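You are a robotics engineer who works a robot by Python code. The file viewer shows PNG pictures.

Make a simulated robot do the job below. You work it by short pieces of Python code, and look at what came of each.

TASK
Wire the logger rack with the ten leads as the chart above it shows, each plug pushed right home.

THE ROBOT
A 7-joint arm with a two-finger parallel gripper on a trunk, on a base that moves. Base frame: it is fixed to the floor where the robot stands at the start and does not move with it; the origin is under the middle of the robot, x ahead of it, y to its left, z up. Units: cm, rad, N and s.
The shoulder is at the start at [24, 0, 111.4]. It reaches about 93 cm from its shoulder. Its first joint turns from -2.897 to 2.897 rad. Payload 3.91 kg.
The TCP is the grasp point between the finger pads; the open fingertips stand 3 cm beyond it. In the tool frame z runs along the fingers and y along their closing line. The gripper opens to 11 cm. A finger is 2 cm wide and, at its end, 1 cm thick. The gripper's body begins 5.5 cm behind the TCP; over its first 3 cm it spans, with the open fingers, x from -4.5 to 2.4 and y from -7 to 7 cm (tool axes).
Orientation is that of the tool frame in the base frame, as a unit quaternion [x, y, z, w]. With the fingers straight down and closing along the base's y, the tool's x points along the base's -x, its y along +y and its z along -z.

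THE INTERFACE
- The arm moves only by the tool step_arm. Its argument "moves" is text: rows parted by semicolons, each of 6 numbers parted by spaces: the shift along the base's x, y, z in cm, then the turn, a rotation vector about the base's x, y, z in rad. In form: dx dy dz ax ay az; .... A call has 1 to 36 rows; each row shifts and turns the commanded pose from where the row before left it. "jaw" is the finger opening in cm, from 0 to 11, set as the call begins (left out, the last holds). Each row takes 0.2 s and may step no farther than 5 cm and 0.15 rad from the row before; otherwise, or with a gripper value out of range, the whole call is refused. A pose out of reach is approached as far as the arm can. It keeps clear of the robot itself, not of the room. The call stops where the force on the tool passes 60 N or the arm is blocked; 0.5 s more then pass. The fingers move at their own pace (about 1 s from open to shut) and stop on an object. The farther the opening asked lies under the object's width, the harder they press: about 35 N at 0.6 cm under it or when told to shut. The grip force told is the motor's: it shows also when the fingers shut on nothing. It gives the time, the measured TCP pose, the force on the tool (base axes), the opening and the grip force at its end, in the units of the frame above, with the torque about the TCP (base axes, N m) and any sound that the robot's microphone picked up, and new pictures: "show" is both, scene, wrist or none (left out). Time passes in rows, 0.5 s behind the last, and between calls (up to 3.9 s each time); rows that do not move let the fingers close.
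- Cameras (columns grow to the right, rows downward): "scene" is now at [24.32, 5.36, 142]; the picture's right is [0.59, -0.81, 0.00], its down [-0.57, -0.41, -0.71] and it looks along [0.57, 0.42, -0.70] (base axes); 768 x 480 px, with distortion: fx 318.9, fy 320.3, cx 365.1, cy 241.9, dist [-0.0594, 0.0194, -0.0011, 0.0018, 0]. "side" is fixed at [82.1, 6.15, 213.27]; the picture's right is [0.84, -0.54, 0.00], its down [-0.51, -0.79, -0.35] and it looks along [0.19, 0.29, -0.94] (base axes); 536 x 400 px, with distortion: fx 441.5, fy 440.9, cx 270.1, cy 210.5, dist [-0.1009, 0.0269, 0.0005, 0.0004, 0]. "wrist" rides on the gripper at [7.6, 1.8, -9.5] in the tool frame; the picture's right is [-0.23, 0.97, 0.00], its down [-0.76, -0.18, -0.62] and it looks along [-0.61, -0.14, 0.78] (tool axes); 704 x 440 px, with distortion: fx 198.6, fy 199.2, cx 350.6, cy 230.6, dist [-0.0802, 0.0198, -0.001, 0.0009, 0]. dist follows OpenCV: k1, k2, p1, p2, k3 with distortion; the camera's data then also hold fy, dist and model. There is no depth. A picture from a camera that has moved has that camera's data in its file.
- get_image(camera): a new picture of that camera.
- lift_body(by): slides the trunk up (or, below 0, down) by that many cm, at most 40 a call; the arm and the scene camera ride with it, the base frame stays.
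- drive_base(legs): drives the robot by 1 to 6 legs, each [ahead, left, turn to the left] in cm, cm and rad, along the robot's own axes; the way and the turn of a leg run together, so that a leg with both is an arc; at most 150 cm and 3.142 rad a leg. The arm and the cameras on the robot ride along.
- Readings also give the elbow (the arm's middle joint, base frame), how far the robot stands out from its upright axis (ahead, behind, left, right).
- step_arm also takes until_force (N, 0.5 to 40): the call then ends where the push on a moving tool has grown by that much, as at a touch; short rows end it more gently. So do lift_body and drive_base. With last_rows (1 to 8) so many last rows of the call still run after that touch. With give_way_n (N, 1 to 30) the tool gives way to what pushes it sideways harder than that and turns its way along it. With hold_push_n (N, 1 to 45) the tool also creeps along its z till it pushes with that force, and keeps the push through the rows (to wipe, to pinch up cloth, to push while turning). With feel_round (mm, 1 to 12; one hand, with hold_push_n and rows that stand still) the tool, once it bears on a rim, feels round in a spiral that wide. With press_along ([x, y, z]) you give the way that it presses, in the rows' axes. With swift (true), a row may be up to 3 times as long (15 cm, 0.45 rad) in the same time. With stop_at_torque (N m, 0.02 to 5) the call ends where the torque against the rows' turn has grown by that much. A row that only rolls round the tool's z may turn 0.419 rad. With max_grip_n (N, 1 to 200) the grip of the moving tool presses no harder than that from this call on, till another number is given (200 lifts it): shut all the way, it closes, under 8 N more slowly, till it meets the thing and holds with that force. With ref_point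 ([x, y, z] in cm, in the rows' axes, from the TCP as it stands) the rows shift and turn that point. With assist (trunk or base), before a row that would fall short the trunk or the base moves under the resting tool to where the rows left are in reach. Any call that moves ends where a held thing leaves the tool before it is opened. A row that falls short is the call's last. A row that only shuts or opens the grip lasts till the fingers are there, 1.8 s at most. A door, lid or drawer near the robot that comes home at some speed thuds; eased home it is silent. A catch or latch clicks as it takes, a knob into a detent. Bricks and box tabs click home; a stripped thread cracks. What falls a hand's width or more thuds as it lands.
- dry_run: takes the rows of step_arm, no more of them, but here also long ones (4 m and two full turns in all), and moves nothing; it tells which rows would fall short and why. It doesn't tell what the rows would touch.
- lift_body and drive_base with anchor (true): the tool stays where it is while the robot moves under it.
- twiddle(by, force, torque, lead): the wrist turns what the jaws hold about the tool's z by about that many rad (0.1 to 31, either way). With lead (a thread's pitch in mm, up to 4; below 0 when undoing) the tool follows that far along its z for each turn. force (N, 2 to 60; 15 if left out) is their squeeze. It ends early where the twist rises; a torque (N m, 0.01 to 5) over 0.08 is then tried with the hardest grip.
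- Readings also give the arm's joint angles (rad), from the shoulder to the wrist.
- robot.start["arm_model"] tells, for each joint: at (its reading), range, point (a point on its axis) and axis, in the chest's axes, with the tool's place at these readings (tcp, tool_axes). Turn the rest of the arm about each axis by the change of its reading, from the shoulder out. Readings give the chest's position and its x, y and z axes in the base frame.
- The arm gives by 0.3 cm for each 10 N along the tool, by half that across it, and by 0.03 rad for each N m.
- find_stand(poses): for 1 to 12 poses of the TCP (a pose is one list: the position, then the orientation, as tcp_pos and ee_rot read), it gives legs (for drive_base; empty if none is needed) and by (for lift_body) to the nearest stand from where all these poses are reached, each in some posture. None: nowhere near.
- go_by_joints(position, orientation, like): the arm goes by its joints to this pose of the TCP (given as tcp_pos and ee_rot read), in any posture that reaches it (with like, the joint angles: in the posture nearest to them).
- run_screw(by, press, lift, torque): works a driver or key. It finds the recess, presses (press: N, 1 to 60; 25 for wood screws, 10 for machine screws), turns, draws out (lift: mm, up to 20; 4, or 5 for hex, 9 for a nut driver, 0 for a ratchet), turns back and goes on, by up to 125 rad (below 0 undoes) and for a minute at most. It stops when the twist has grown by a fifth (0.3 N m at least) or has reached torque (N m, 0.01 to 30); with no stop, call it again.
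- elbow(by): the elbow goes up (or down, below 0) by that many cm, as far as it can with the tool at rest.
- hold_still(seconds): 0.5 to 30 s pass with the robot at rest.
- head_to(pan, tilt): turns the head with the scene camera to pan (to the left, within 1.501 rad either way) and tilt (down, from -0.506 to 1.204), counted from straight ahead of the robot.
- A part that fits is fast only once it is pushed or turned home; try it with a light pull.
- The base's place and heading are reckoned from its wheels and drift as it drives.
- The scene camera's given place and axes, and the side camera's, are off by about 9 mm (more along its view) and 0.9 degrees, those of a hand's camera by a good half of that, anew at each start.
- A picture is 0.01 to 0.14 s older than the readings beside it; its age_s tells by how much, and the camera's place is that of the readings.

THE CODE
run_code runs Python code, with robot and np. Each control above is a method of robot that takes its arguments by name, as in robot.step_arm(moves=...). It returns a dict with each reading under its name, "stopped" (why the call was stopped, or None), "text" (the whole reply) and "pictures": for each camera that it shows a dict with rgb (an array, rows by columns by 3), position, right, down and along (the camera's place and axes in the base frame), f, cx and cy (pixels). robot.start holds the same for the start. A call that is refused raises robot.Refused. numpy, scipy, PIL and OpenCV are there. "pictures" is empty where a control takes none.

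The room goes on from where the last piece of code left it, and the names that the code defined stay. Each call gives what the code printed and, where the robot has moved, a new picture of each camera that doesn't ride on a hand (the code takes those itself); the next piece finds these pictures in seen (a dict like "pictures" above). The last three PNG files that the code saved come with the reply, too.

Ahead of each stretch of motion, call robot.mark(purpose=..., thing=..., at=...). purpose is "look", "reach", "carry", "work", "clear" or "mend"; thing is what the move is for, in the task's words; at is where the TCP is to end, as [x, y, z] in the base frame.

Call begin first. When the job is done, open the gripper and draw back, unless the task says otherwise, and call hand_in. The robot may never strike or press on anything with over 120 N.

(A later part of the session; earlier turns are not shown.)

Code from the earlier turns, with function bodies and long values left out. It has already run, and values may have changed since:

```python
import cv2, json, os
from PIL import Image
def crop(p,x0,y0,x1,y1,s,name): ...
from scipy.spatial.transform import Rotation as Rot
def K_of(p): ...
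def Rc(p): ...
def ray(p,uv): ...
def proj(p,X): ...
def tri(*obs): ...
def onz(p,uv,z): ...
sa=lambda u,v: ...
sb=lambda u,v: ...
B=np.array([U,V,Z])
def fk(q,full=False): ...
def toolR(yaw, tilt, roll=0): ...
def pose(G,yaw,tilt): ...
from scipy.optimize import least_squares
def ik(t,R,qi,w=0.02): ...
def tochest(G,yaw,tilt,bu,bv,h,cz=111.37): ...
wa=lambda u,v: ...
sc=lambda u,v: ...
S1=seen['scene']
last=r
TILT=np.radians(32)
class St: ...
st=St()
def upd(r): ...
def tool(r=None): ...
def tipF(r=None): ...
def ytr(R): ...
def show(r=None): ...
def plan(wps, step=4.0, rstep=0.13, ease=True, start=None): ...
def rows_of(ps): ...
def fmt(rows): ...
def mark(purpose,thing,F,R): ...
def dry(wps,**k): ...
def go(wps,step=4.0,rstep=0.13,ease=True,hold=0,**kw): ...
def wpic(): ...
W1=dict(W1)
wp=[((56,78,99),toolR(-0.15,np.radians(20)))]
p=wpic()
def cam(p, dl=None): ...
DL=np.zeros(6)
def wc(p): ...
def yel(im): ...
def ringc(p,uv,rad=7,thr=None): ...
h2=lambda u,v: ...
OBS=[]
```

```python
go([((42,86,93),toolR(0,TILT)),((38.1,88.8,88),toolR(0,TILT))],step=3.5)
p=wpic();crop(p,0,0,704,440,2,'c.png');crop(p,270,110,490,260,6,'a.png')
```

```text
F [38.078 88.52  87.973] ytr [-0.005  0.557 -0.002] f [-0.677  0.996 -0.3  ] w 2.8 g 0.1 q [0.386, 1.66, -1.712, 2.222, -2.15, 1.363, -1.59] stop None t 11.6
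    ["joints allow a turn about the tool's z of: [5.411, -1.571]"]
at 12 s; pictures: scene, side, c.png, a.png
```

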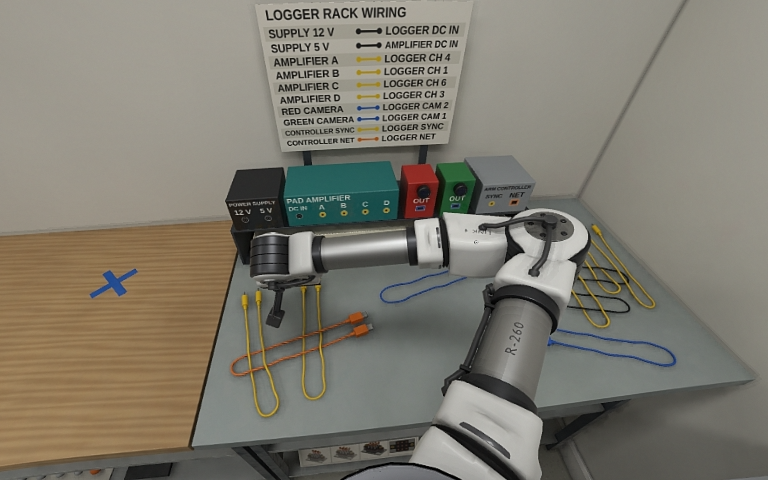

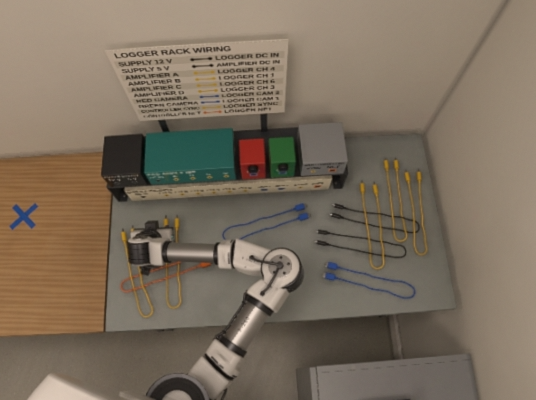

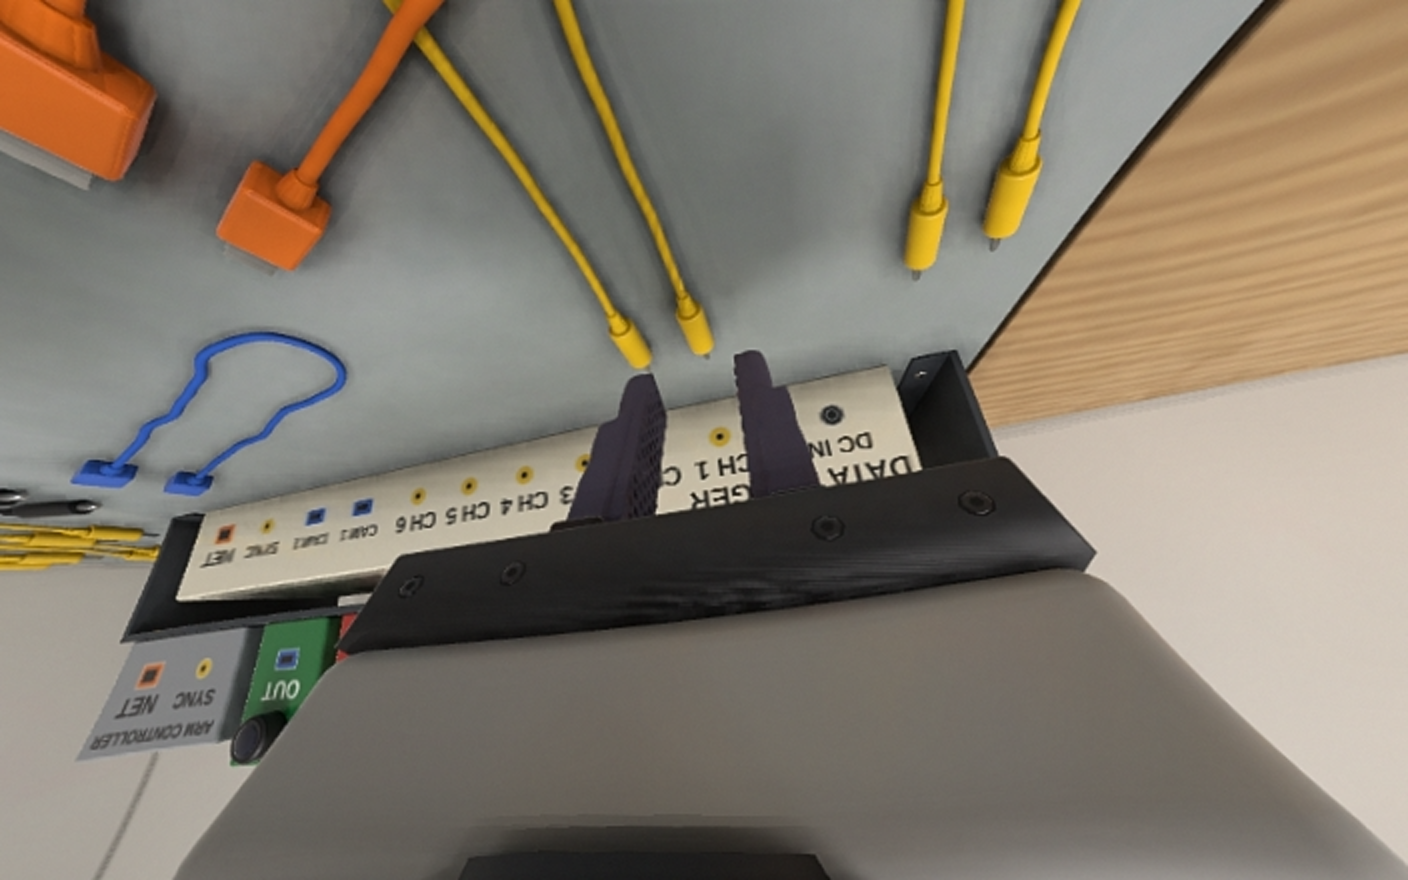

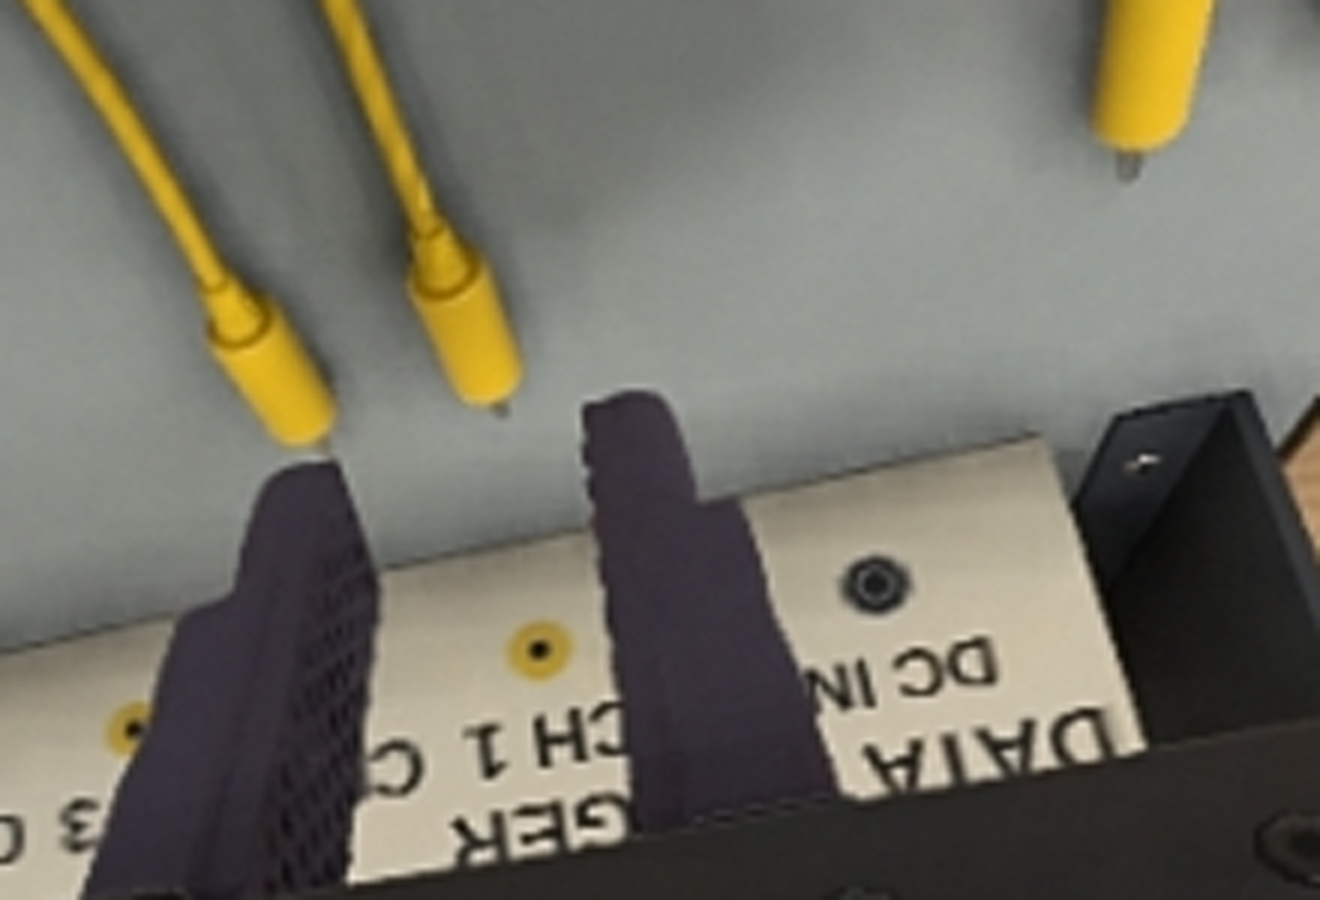

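```python
def score(im,kind):
    im=im.astype(float);m=im.max(-1)+25
    if kind=='y': return (np.minimum(im[...,0],im[...,1])-im[...,2])/m
    if kind=='b': return (im[...,2]-im[...,0])/m
    if kind=='o': return (im[...,0]-np.maximum(im[...,1],im[...,2]))/m
    if kind=='k': return -im.mean(-1)/150
def blobc(p,uv,kind,rad=7):
    Y=score(p['rgb'],kind);u,v=uv
    for it in range(3):
        x0,y0=int(round(u))-rad,int(round(v))-rad
        if x0<0 or y0<0: return None
        y=Y[y0:y0+2*rad+1,x0:x0+2*rad+1];s=8
        y=cv2.resize(y,None,fx=s,fy=s,interpolation=cv2.INTER_CUBIC)
        bg=np.median(np.r_[y[0],y[-1],y[:,0],y[:,-1]]);mx=np.percentile(y,98)
        if mx-bg<0.12: return None
        m=(y>bg+0.5*(mx-bg)).astype(np.uint8)
        cs,_=cv2.findContours(m,cv2.RETR_EXTERNAL,cv2.CHAIN_APPROX_NONE);c=max(cs,key=len);h=cv2.convexHull(c);M=cv2.moments(h)
        u=x0+(M['m10']/M['m00']+.5)/s-.5;v=y0+(M['m01']/M['m00']+.5)/s-.5
    return np.array([u,v])
KIND={'LDC':'k','CAM1':'b','CAM2':'b','LNET':'o','NET':'o','RED':'b','GREEN':'b','ADC':'k','12V':'k','5V':'k'}
OBS=[o for o in OBS if not(o[0]==1 and o[1] in('A','B'))]
for i,d in {1:{'LDC':(1087,292),'LNET':(517,443)},2:{'CH1':(720,436),'LDC':(832,414),'CH4':(524,475),'CH5':(469,486),'CH6':(418,496),'CAM1':(363,507),'CAM2':(316,517),'LSYNC':(268,526),'LNET':(225,535),'SYNC':(204,668),'NET':(150,675)}}.items():
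    for k,uv in d.items():
        c=blobc(st.W[i],h2(*uv),KIND.get(k,'y'),rad=10 if k=='NET' else 8);print(i,k,c-np.array(h2(*uv)));OBS.append((i,k,c))
for k,uv in {'A':(976,453),'B':(909,466),'ADC':(1050,438),'5V':(1159,414),'12V':(1256,396)}.items(): OBS.append((1,k,np.array(h2(*uv))))
OBS.append((2,'GREEN',np.array(h2(287,658))))
s4=lambda u,v:(220+(u+.5)/4-.5,(v+.5)/4-.5)
SOBS={}
for k,uv in {'12V':(103,881),'5V':(195,876),'ADC':(319,867),'A':(411,861),'B':(497,855),'C':(582,850),'D':(666,845),'RED':(801,835),'GREEN':(941,827),'SYNC':(1086,818),'NET':(1176,812),'LDC':(226,1019),'CH1':(345,1010),'CH2':(424,1004),'CH3':(503,999),'CH4':(581,993),'CH5':(658,988),'CH6':(735,982),'CAM1':(826,975),'CAM2':(908,969),'LSYNC':(995,962),'LNET':(1075,956)}.items():
    SOBS[k]=np.array(s4(*uv))
    if k not in KIND: c=blobc(S1,s4(*uv),'y',5);SOBS[k]=c
SU={'12V':26,'5V':31,'ADC':39,'A':44,'B':49,'C':54,'D':59,'RED':67,'GREEN':75,'SYNC':84,'NET':90,'LDC':31.6,'CH1':39,'CH2':44,'CH3':49,'CH4':54,'CH5':59,'CH6':64,'CAM1':70,'CAM2':75,'LSYNC':81,'LNET':86.6}
NAMES=list(SU);UP=set(NAMES[:11])
def sock_all(x):
    v0,a,zl,zu=x[:4];return {k:np.array([x[4+i],v0+a*(x[4+i]-57),zu if k in UP else zl]) for i,k in enumerate(NAMES)}
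def res(x,verbose=False):
    dl=x[:6];ds=x[6:12];S=sock_all(x[12:]);r=[]
    for i,k,c in OBS:
        e=proj(cam(st.W[i],dl),S[k])[0]-c;r+=list(e/0.3)
        if verbose: print(i,k,e)
    for k,c in SOBS.items():
        e=proj(cam(S1,ds),S[k])[0]-c;r+=list(e/0.3)
    r+=list(dl[:3]/0.4)+list(dl[3:]/0.008)+list(ds[:3]/0.8)+list(ds[3:]/0.015)
    return np.array(r)
x0=np.r_[np.zeros(12),100,0,85,96.5,list(SU.values())]
s=least_squares(res,x0,loss='soft_l1');xb=s.x;res(xb,True)
C=np.linalg.inv(s.jac.T@s.jac);sd=np.sqrt(np.diag(C))
print('dl',xb[:6],sd[:6]);print('ds',xb[6:12]);print('rack',xb[12:16],sd[12:16]);print({k:round(v,2) for k,v in zip(NAMES,xb[16:])},s.cost)
```

```text
1 LDC [-0.322  0.131]
1 LNET [-0.425  0.114]
2 CH1 [-0.266  0.279]
2 LDC [-0.268  0.33 ]
2 CH4 [ 0.101 -0.103]
2 CH5 [-0.072 -0.048]
2 CH6 [0.02  0.087]
2 CAM1 [-0.33   0.142]
2 CAM2 [-0.247 -0.306]
2 LSYNC [-0.346  0.08 ]
2 LNET [-0.066 -0.359]
2 SYNC [-0.165  0.044]
2 NET [0.    0.155]
0 CH1 [-0.073 -0.11 ]
0 CH2 [-0.03  -0.092]
0 CH3 [-0.072  0.072]
0 CH4 [-0.081  0.018]
0 CH5 [-0.107  0.04 ]
0 B [ 0.08  -0.003]
0 C [0.03  0.165]
0 D [0.04  0.163]
1 CH1 [ 0.085 -0.124]
1 CH2 [ 0.019 -0.035]
1 CH3 [ 0.135 -0.099]
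1 CH4 [0.055 0.013]
1 CH6 [-0.046 -0.056]
1 LSYNC [ 0.041 -0.053]
1 LDC [ 0.051 -0.049]
1 LNET [0.112 0.042]
2 CH1 [0.028 0.15 ]
2 LDC [-0.117  0.308]
2 CH4 [0.079 0.149]
2 CH5 [0.156 0.055]
2 CH6 [ 0.094 -0.028]
2 CAM1 [-0.037 -0.03 ]
2 CAM2 [-0.038  0.053]
2 LSYNC [-0.041 -0.093]
2 LNET [ 0.022 -0.031]
2 SYNC [-0.057 -0.152]
2 NET [-0.069 -0.162]
1 A [-0.111 -0.239]
1 B [-0.203  0.187]
1 ADC [ 0.058 -0.471]
1 5V [0.108 0.258]
1 12V [-0.103 -0.343]
2 GREEN [0.008 0.352]
dl [ 0.414  1.344 -0.306  0.004  0.     0.003] [0.486 0.32  0.156 0.003 0.003 0.001]
ds [ 0.081 -0.036 -0.17   0.004 -0.001  0.   ]
rack [101.078   0.014  85.272  96.809] [0.218 0.004 0.312 0.308]
{'12V': np.float64(26.16), '5V': np.float64(31.42), 'ADC': np.float64(38.5), 'A': np.float64(43.73), 'B': np.float64(48.67), 'C': np.float64(53.59), 'D': np.float64(58.5), 'RED': np.float64(66.54), 'GREEN': np.float64(75.05), 'SYNC': np.float64(84.12), 'NET': np.float64(89.88), 'LDC': np.float64(30.92), 'CH1': np.float64(38.44), 'CH2': np.float64(43.46), 'CH3': np.float64(48.47), 'CH4': np.float64(53.49), 'CH5': np.float64(58.5), 'CH6': np.float64(63.53), 'CAM1': np.float64(69.59), 'CAM2': np.float64(75.1), 'LSYNC': np.float64(81.14), 'LNET': np.float64(86.65)} 11.171063224036637
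at 12 s; pictures: none, as the robot has not moved
```

```python
def view(p,x0,y0,x1,y1,s,name,pts=[],lines=[],flip=False,gain=1):
    im=cv2.resize(p['rgb'][y0:y1,x0:x1],None,fx=s,fy=s,interpolation=cv2.INTER_CUBIC)
    if gain!=1: im=(255*(im/255.)**(1/gain)).astype(np.uint8)
    im=np.ascontiguousarray(im)
    f=lambda uv:(int(round(((uv[0]-x0+.5)*s-.5)*16)),int(round(((uv[1]-y0+.5)*s-.5)*16)))
    for L,col in lines:
        for a,b in zip(L[:-1],L[1:]): cv2.line(im,f(a),f(b),col,1,cv2.LINE_AA,4)
    for uv,col in pts: cv2.circle(im,f(uv),48,col,1,cv2.LINE_AA,4)
    if flip: im=im[::-1,::-1]
    if name: Image.fromarray(im).save(name)
    return im
def finger(p,dl,sg):
    t,R=tool(p['r']);w=p['r']['width']/2*sg
    P_=np.array([[1,w,-1],[1,w,2.1],[.4,w,3],[-.4,w,3],[-1,w,2.1],[-1,w,-1]])
    return proj(cam(p,dl),P_@R.T+t)
for i,n,box,s_ in [(0,'a.png',(220,140,520,280),5),(2,'b.png',(280,160,420,270),10)]:
    p=st.W[i]
    view(p,*box,s_,n,lines=[(finger(p,dl,sg),col) for sg in(1,-1) for dl,col in((np.zeros(6),(255,0,0)),(xb[:6],(0,255,0)))],gain=1.8)
```

```text
at 12 s; pictures: a.png, b.png
```

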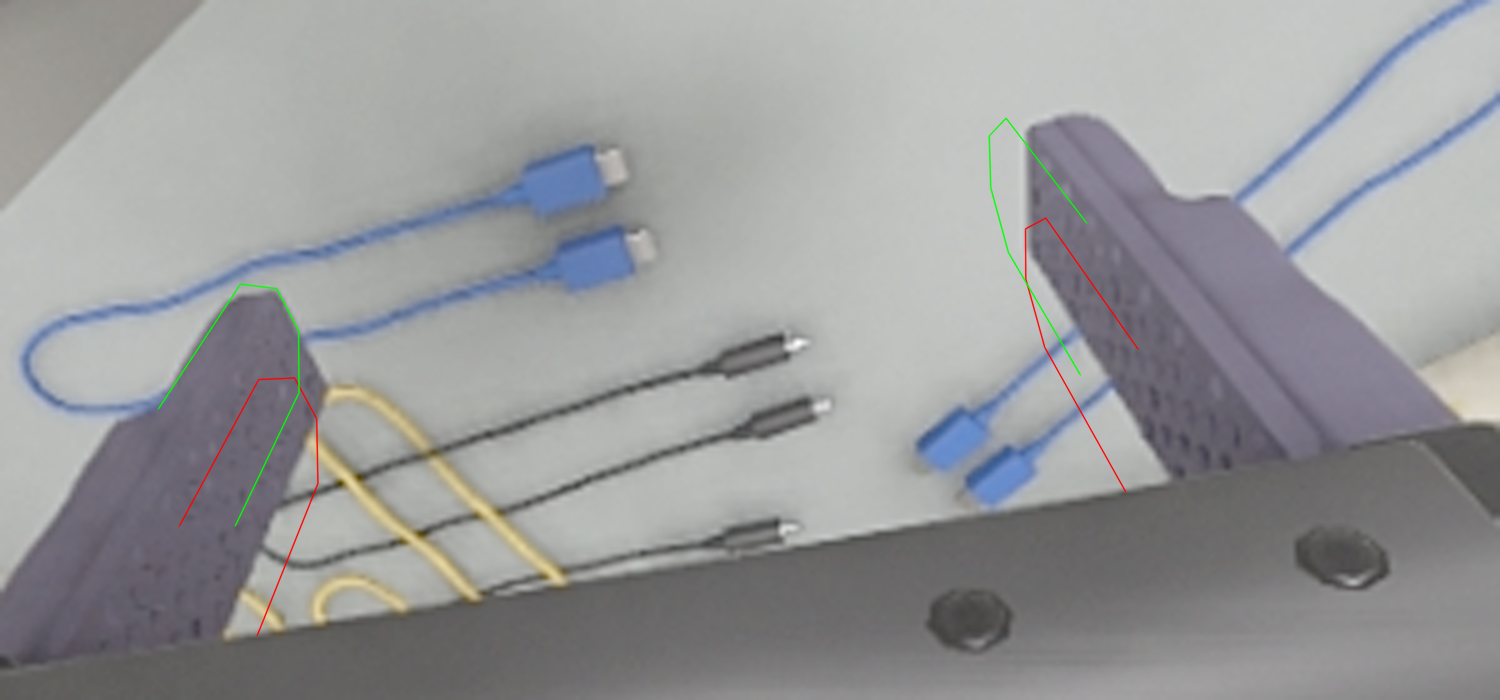

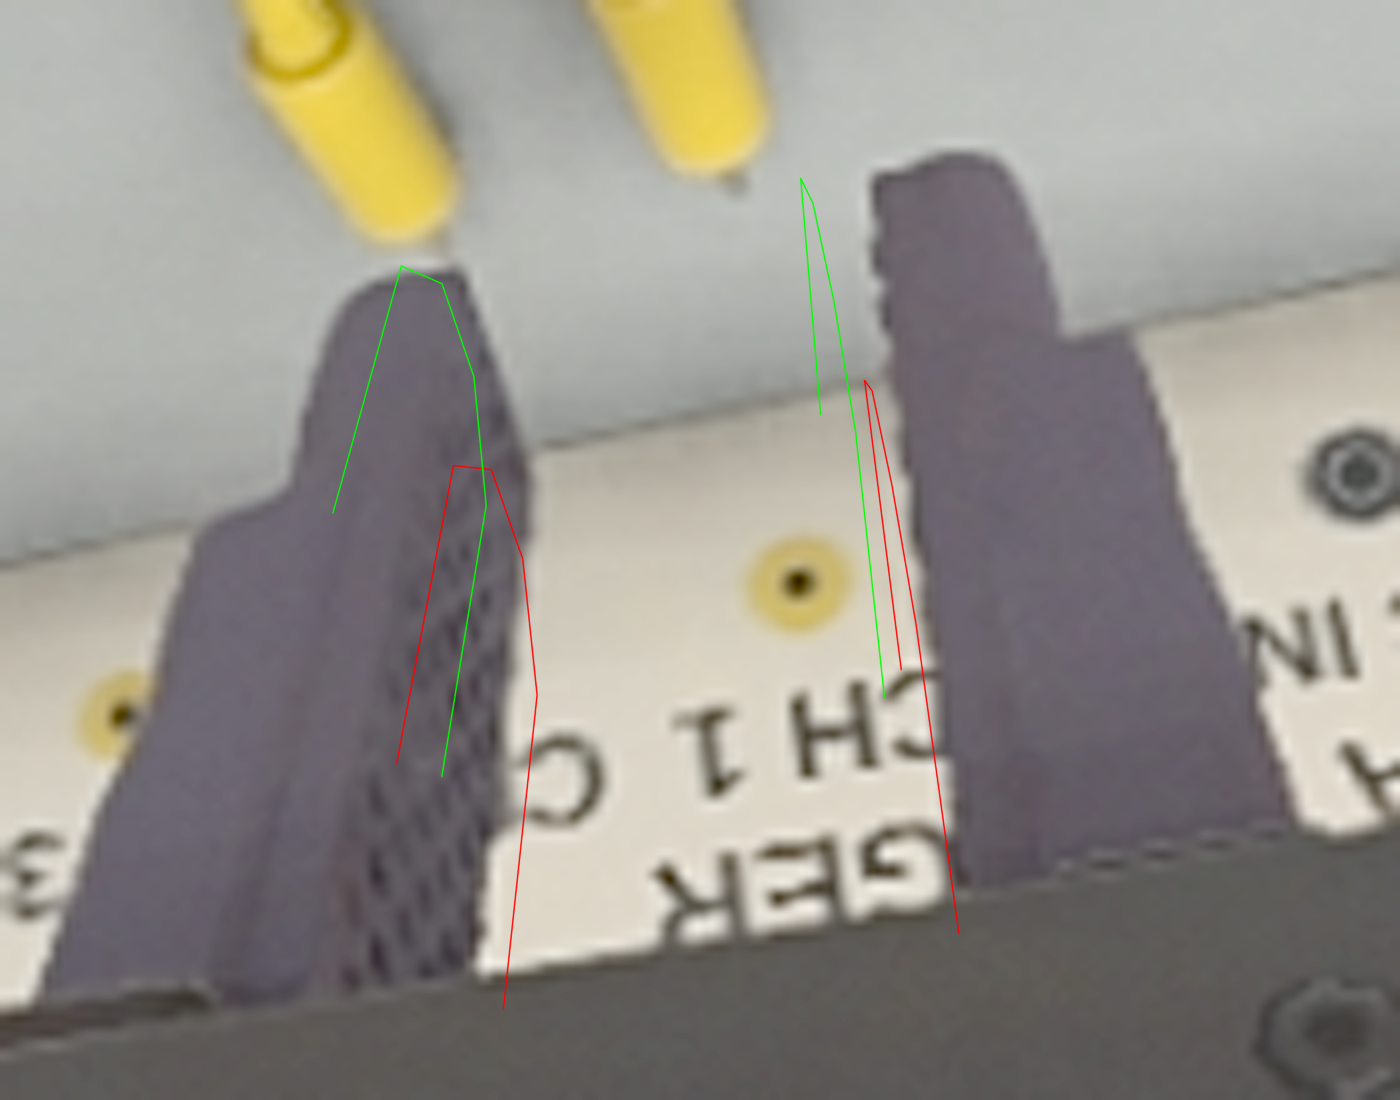

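```python
def px(box,s,u,v): return np.array([box[0]+(u+.5)/s-.5,box[1]+(v+.5)/s-.5])
FO=[(0,-1,0,px((220,140),5,277,293)),(0,-1,1,px((220,140),5,327,395)),(0,1,0,px((220,140),5,1028,128)),(0,1,1,px((220,140),5,1030,255)),
    (2,-1,0,px((280,160),10,462,270)),(2,-1,1,px((280,160),10,533,470)),(2,1,0,px((280,160),10,872,175))]
def res2(x,verbose=False):
    r=list(res(x[:-5],verbose));g=x[-5:]
    for i,sg,c,uv in FO:
        p=st.W[i];t,R=tool(p['r']);w=(p['r']['width']/2+g[4])*sg
        X=np.array([g[0],w,g[1]]) if c==0 else np.array([g[2],w,g[3]])
        e=proj(cam(p,x[:6]),R@X+t)[0]-uv;r+=list(e/0.5)
        if verbose: print('fing',i,sg,c,e)
    r+=list((g-[0.4,3,-1,2.1,0])/[0.2,0.1,0.1,0.5,0.1])
    r+=list(-0*x[:3])
    r=np.array(r);n=2*len(OBS)+2*len(SOBS);r[n:n+3]*=0.5
    return r
s=least_squares(res2,np.r_[xb,0.4,3,-1,2.1,0],loss='soft_l1');xb2=s.x;rr=res2(xb2);print(rr[-22:-8]*.5)
sd=np.sqrt(np.diag(np.linalg.inv(s.jac.T@s.jac)))
print('dl',xb2[:6],sd[:6]);print('rack',xb2[12:16],sd[12:16],'fing',xb2[-5:]);print({k:round(float(v),2) for k,v in zip(NAMES,xb2[16:])},s.cost)
DL=xb2[:6].copy();DS=xb2[6:12].copy();SK=sock_all(xb2[12:-5])
crop(st.W[2],290,130,380,200,12,'a.png');crop(st.W[1],460,70,540,135,12,'b.png');crop(st.W[2],440,50,540,150,10,'c.png')
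```

```text
[ 0.489 -1.374 -0.003 -0.517 -0.331 -0.584  0.307 -0.375 -0.168  0.554 -0.134  3.748 -0.131  1.093]
dl [ 0.104  1.404 -0.387  0.003  0.003  0.003] [0.027 0.124 0.069 0.003 0.003 0.001]
rack [100.889   0.011  85.288  96.829] [0.123 0.003 0.151 0.145] fing [ 0.666  2.592 -1.226  2.377  0.104]
{'12V': 26.56, '5V': 31.82, 'ADC': 38.89, 'A': 44.11, 'B': 49.04, 'C': 53.96, 'D': 58.87, 'RED': 66.9, 'GREEN': 75.41, 'SYNC': 84.46, 'NET': 90.22, 'LDC': 31.3, 'CH1': 38.82, 'CH2': 43.84, 'CH3': 48.85, 'CH4': 53.87, 'CH5': 58.87, 'CH6': 63.91, 'CAM1': 69.96, 'CAM2': 75.47, 'LSYNC': 81.51, 'LNET': 87.02} 28.400695141279698
at 12 s; pictures: a.png, b.png, c.png
```

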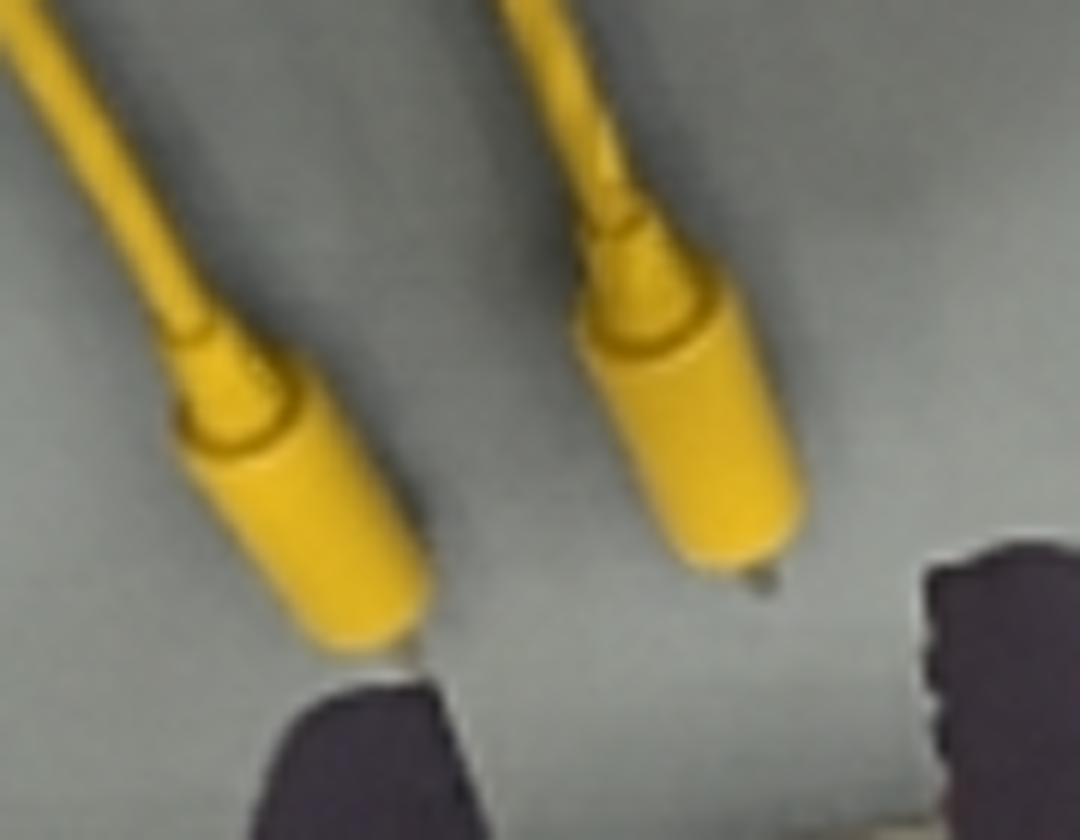

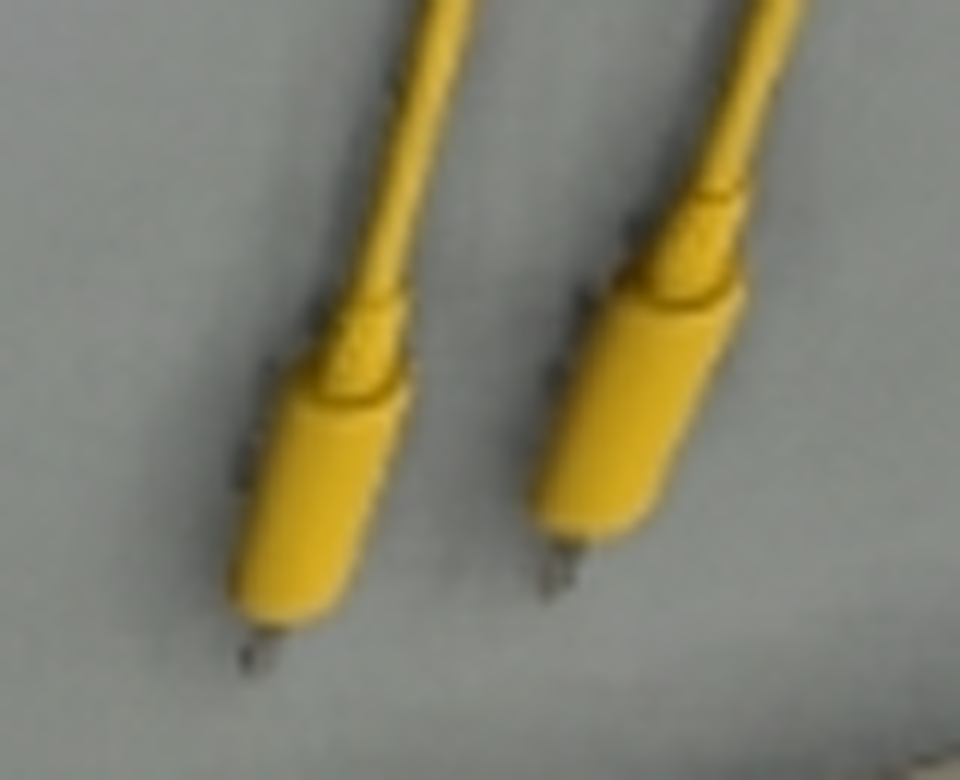

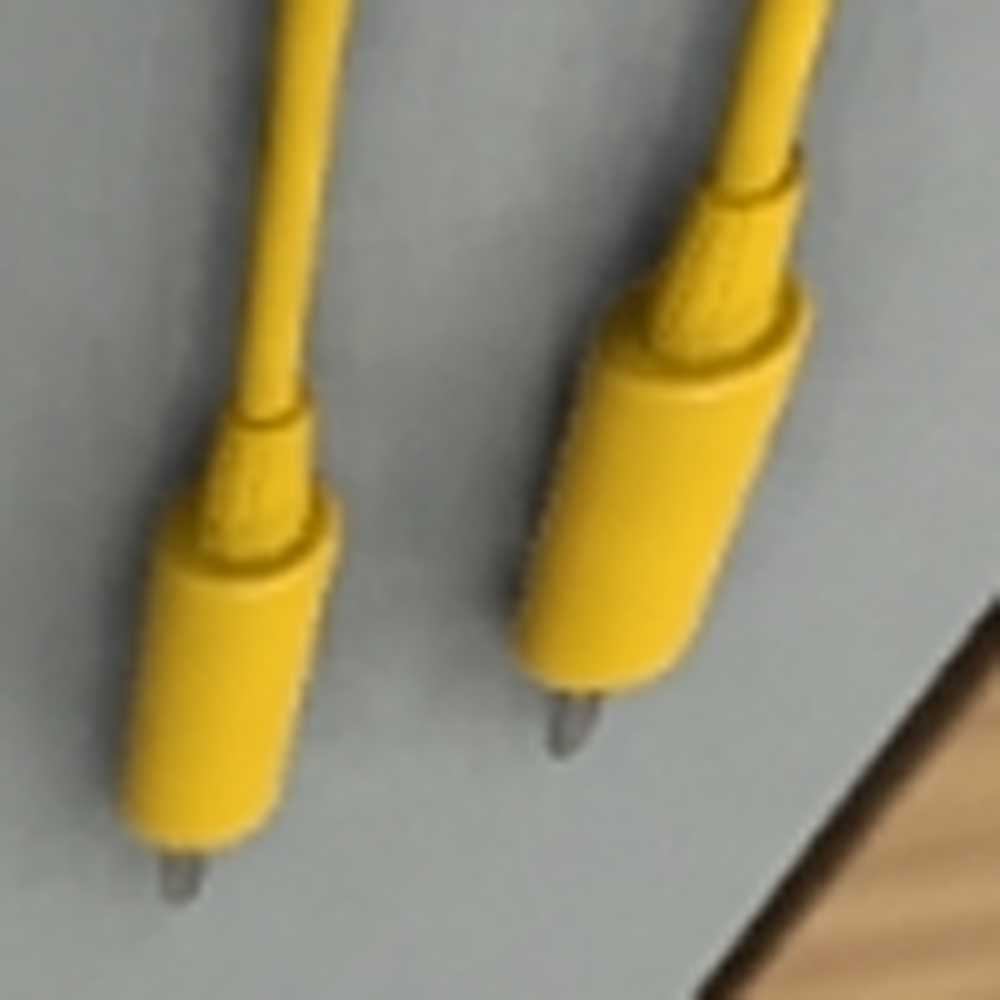

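```python
from scipy.ndimage import map_coordinates, gaussian_filter
from scipy.spatial import ConvexHull
# plug frame: x right, y along the plug toward its tip (0 at the body's front face), z up
def cyl(r,y0,y1,n=48,r1=None,e=0.08):
    a=np.arange(n)*2*np.pi/n;r1=r if r1 is None else r1
    ring=lambda rr,y:np.c_[rr*np.cos(a),np.full(n,y),rr*np.sin(a)]
    return np.vstack([ring(r-e,y0),ring(r,y0+e),ring(r1,y1-e),ring(r1-e,y1)])
def box(w,h,y0,y1,e=0.08,zc=0):
    o=[]
    for sx in(1,-1):
        for sz in(1,-1):
            for y,sy in((y0,1),(y1,-1)):
                o+=[[sx*(w/2-e),y+sy*e,zc+sz*h/2],[sx*w/2,y+sy*e,zc+sz*(h/2-e)],[sx*(w/2-e),y,zc+sz*(h/2-e)]]
    return np.array(o)
SH={'y':dict(w=1.2,h=1.2,L=3.0,pin=1.3,pw=.35,ph=.35),'k':dict(w=1.2,h=1.2,L=3.0,pin=1.0,pw=.55,ph=.55),
    'b':dict(w=1.9,h=1.1,L=3.0,pin=1.2,pw=1.2,ph=.45),'o':dict(w=1.7,h=1.4,L=3.0,pin=1.4,pw=1.17,ph=.8)}
def body(kind,sh=None):
    s=sh or SH[kind]
    return cyl(s['w']/2,-s['L'],0) if kind in'yk' else box(s['w'],s['h'],-s['L'],0)
def pinm(kind):
    s=SH[kind];return cyl(s['pw']/2,0,s['pin'],e=.05) if kind in'yk' else box(s['pw'],s['ph'],0,s['pin'],e=.02)
def bootm(kind):
    s=SH[kind];return cyl(.27,-s['L']-1.3,-s['L'],r1=.4,e=.01)
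def PR(x): return Rot.from_euler('ZXY',x[3:6]).as_matrix()   # yaw, pitch, roll
def place(M,x): return M@PR(x).T+x[:3]
def hull2(c,X):
    uv=proj(c,X);h=ConvexHull(uv).vertices;return uv,h
def sil(c,X):
    uv,h=hull2(c,X);return uv[np.r_[h,h[0]]]
def fscore(im,kind):
    im=im.astype(float)
    if kind=='y': return (np.minimum(im[...,0],im[...,1])-im[...,2])/(im.max(-1)+60)
    if kind=='b': return (im[...,2]-im[...,0])/(im.max(-1)+60)
    if kind=='o': return (im[...,0]-im[...,2])/(im.max(-1)+60)
    if kind=='k': return -im.mean(-1)/200
def edges(c,kind,x,sh=None,rng=3.,skip=None):
    M=body(kind,sh);uv,h=hull2(c,place(M,x));Sx=c.setdefault('sc_'+kind,fscore(c['rgb'],kind))
    bo=sil(c,place(cyl(.5,-SH[kind]['L']-3,-SH[kind]['L'],e=.01),x)).astype(np.float32)
    out=[];hh=np.r_[h,h[0]];acc=0
    for i,j in zip(hh[:-1],hh[1:]):
        d=uv[j]-uv[i];l=np.linalg.norm(d);n=np.array([d[1],-d[0]])/l
        while acc<l:
            f=acc/l;acc+=1.0;q=uv[i]+f*d
            if cv2.pointPolygonTest(bo,(float(q[0]),float(q[1])),True)>-0.5: continue
            if skip is not None and skip(q): continue
            ts=np.arange(-rng-1,rng+1.01,.25);pp=q[None]+ts[:,None]*n
            if pp.min()<1 or pp[:,0].max()>Sx.shape[1]-2 or pp[:,1].max()>Sx.shape[0]-2: continue
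            v=map_coordinates(Sx,[pp[:,1],pp[:,0]],order=1);g=-(v[8:]-v[:-8]);tt=ts[4:-4];k=int(np.argmax(g))
            if g[k]<0.1 or k in(0,len(g)-1): continue
            wgt=np.clip(g-0.6*g[k],0,None)*(abs(tt-tt[k])<=1.5);t0=(wgt@tt)/wgt.sum()
            out.append((i,j,f,n,q+t0*n))
        acc-=l
    return out
def fitplug(cs,kind,x0,sig,shape=False,its=(5,3,2,2),skip=None,verbose=True):
    x0=np.array(x0,float);x=x0.copy();sig=np.array(sig,float);sh=dict(SH[kind]);keys=(['w','L'] if kind in'yk' else['w','h','L']) if shape else[]
    z=np.r_[x,[sh[k] for k in keys]]
    for rng in its:
        sh.update(dict(zip(keys,z[6:])));E=[edges(c,kind,z[:6],sh,rng,skip) for c in cs]
        def f(z):
            s2=dict(sh);s2.update(dict(zip(keys,z[6:])));X=place(body(kind,s2),z[:6]);r=[]
            for c,e in zip(cs,E):
                uv=proj(c,X);r+=[(n@(uv[i]+fr*(uv[j]-uv[i])-q))/0.4 for i,j,fr,n,q in e]
            return np.array(r)
        def ff(z):
            r=f(z);r=np.sign(r)*np.sqrt(np.log1p(r*r));return np.r_[r/2,(z[:6]-x0)/sig]
        s=least_squares(ff,z,x_scale=np.r_[np.minimum(sig,.1),[.1]*len(keys)]);z=s.x
    r=f(z)*.4
    if verbose: print('fit',z,'n',[len(e) for e in E],'med',np.round(np.median(abs(r)),2))
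    return z
def overlay(c,kind,x,name,pad=22,s=10,extra=[],pts=[],gain=1.3):
    L=[(sil(c,place(body(kind),x)),(255,0,255)),(sil(c,place(pinm(kind),x)),(0,255,255))]+extra
    a=np.vstack([L[0][0],L[1][0]]);lo=np.maximum(a.min(0)-pad,0).astype(int);hi=(a.max(0)+pad).astype(int)
    return view(c,lo[0],lo[1],hi[0],hi[1],s,name,lines=L,pts=pts,gain=gain)
c0,c1,c2=[wc(p) for p in st.W]
t3=tri((c1,px((460,70),12,548,598)),(c2,px((290,130),12,768,592)));t4=tri((c1,px((460,70),12,250,672)),(c2,px((290,130),12,420,670)));print(t3,t4)
for t in(t3,t4):
    z=fitplug([c0,c1,c2],'y',np.r_[t[0]-[0,1.3,0],0,0,0],[1,1,1,.2,.1,.001],shape=True)
    print('pin',np.linalg.norm(t[0]-z[:3]))
    if t is t3: x3=z[:6];SH['y'].update(w=z[6],L=z[7])
overlay(c2,'y',x3,'a.png');overlay(c1,'y',x3,'b.png');
```

```text
(array([38.232, 94.903, 82.91 ]), [0.03, 0.03]) (array([41.726, 94.952, 82.814]), [0.03, 0.03])
fit [38.277 93.562 82.88   0.038 -0.001  0.     1.298  2.831] n [67, 56, 59] med 0.18
pin 1.3422464781162426
fit [41.752 93.543 82.894  0.019 -0.008  0.     1.308  2.777] n [59, 52, 58] med 0.15
pin 1.411267141513794
at 12 s; pictures: a.png, b.png
```

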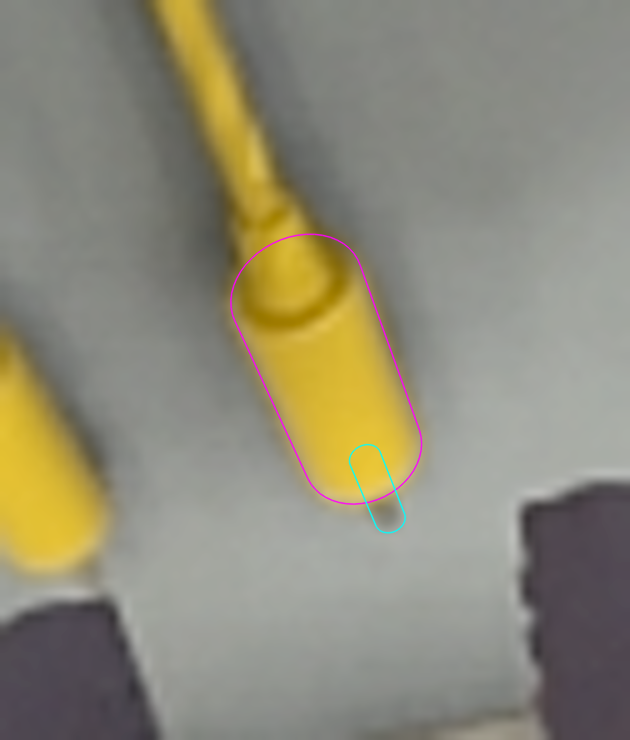

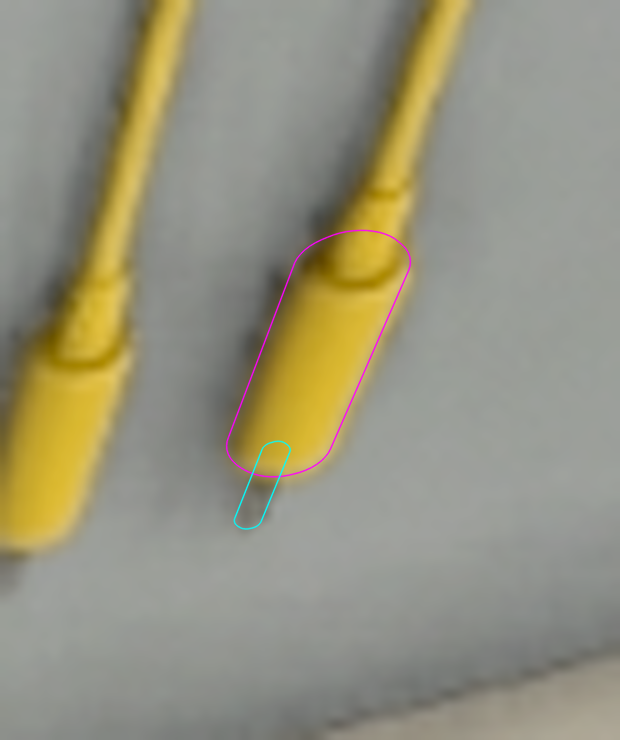

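```python
SH['y'].update(w=1.3,h=1.3,L=2.68,pin=1.38)
def fwd(yaw): return np.array([-np.sin(yaw),np.cos(yaw),0])
G=x3[:3]-1.15*fwd(x3[3]);Rg=toolR(x3[3],TILT)
mark('reach','yellow lead for LOGGER CH 1',G,Rg)
go([((G[0],G[1]-.3,85.2),Rg),((G[0],G[1],83.6),Rg)],step=2.5);print(G)
p=wpic();overlay(wc(p),'y',x3,'a.png',pad=40,s=8)
z=fitplug([wc(p)],'y',x3,[.3,.3,.01,.1,.01,.001])
```

```text
F [38.255 92.448 83.535] ytr [0.043 0.558 0.003] f [-0.594  0.239  0.1  ] w 2.8 g 0.0 q [0.365, 1.592, -1.798, 2.089, -2.231, 1.25, -1.689] stop None t 13.1
    ["joints allow a turn about the tool's z of: [5.411, -1.745]"]
[38.321 92.413 82.88 ]
fit [38.338 93.731 82.881  0.029 -0.001 -0.   ] n [71] med 0.22
at 13 s; pictures: scene, side, a.png
```

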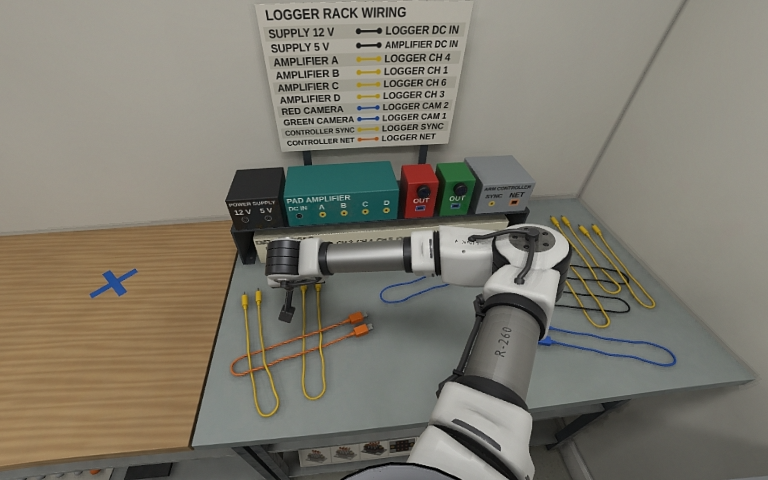

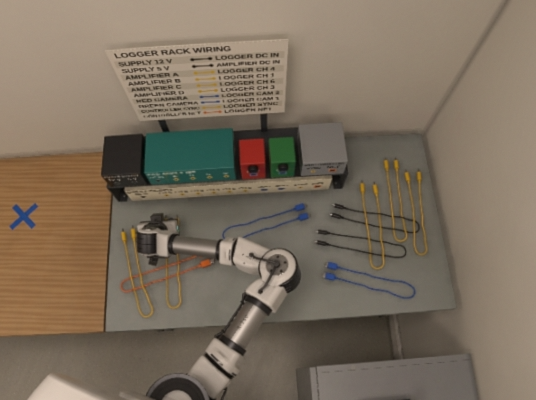

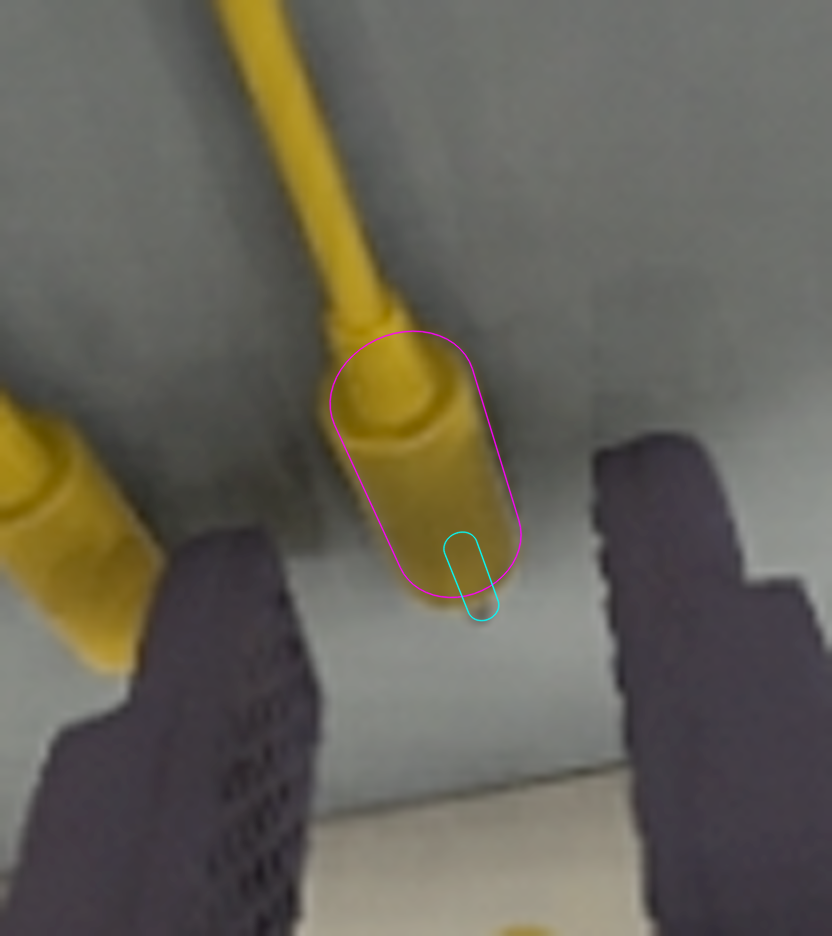

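```python
z=fitplug([wc(p) for p in st.W[1:]],'y',x3,[.3,.3,.3,.1,.01,.001],shape=True)
def rel(ds,**kw):
    r=upd(robot.step_arm(moves=fmt([np.r_[B.T@np.array(d[:3],float),B.T@np.array(d[3:] if len(d)>3 else [0,0,0],float)] for d in ds]),**kw));show();return r
r=rel([[.04,0,-.3],[.04,0,-.3]]+[[0,0,-.15]]*8,until_force=3);print(r['text'])
```

```text
fit [38.307 93.515 82.984  0.031  0.    -0.     1.294  2.719] n [55, 56, 73] med 0.26
F [38.437 92.397 82.553] ytr [0.042 0.557 0.001] f [ 0.382 -0.473 -0.6  ] w 2.8 g 0.1 q [0.365, 1.581, -1.817, 2.084, -2.251, 1.241, -1.684] stop stopped in row 8: the force on the tool changed by as much as was asked; the commanded pose now lies on the row's line, as far along as the tool got t 15.2
    ["joints allow a turn about the tool's z of: [5.411, -1.745]", "stopped in row 8: the force on the tool changed by as much as was asked; the commanded pose now lies on the row's line, as far along as the tool got"]
t: 15.2
tcp_pos: [78.17, 60.16, 85.1]
ee_rot: [-0.502, 0.82, 0.144, 0.234]
contact_force: [0.1, -0.6, -0.6]
moment: [-0.03, -0.01, 0.0]
width: 2.8
grasp_force: 0.1
joint angles: [0.365, 1.581, -1.817, 2.084, -2.251, 1.241, -1.684]
elbow: [96.87, 24.24, 110.65]
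joints allow a turn about the tool's z of: [5.411, -1.745]
trunk travel left (down, up): [-62.7, 5.5]
robot x, y, heading: [44.34, -4.25, 0.663]
stands out: [69.7, 34.0, 34.8, 34.0]
chest position: [55.34, 4.17, 111.32]
chest axes: [[0.7872, 0.6167, 0.0001], [-0.6167, 0.7872, 0.0], [0.0, -0.0001, 1.0]]
head pan, tilt: [0.302, 0.75]
stopped in row 8: the force on the tool changed by as much as was asked; the commanded pose now lies on the row's line, as far along as the tool got
at 15 s; pictures: scene, side
```

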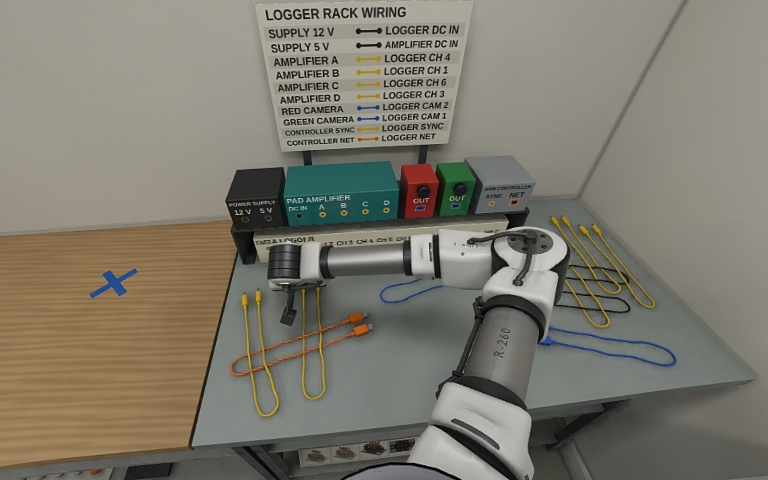

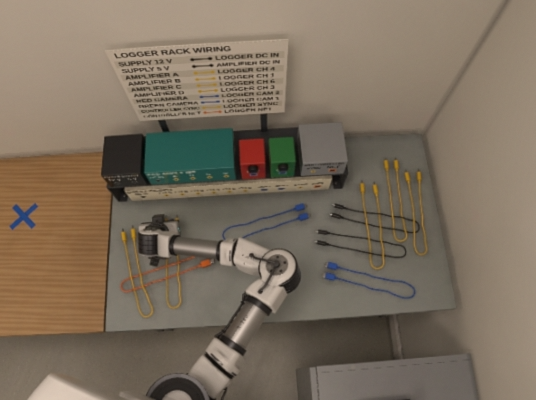

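```python
ZT=82.55
p=wpic();z=fitplug([wc(p) for p in st.W[1:]],'y',x3,[.3,.3,.3,.1,.01,.001])
rel([[-.05,0,.05]],jaw=0);
if st.r['width']>1.5: rel([[0,0,0]])
p=wpic();xg=fitplug([wc(p)],'y',z,[.3,.3,.02,.1,.05,.001]);overlay(wc(p),'y',xg,'a.png',pad=40,s=8);
```

```text
fit [38.327 93.477 83.003  0.029 -0.    -0.   ] n [54, 57, 72, 53] med 0.38
F [38.31  92.52  82.513] ytr [0.042 0.557 0.001] f [-0.159  0.485 -0.3  ] w 1.13 g 34.7 q [0.361, 1.581, -1.817, 2.08, -2.25, 1.241, -1.686] stop None t 16.0
    ["joints allow a turn about the tool's z of: [5.411, -1.745]"]
fit [38.404 93.318 83.005  0.066  0.017 -0.   ] n [47] med 0.29
at 16 s; pictures: scene, side, a.png
```

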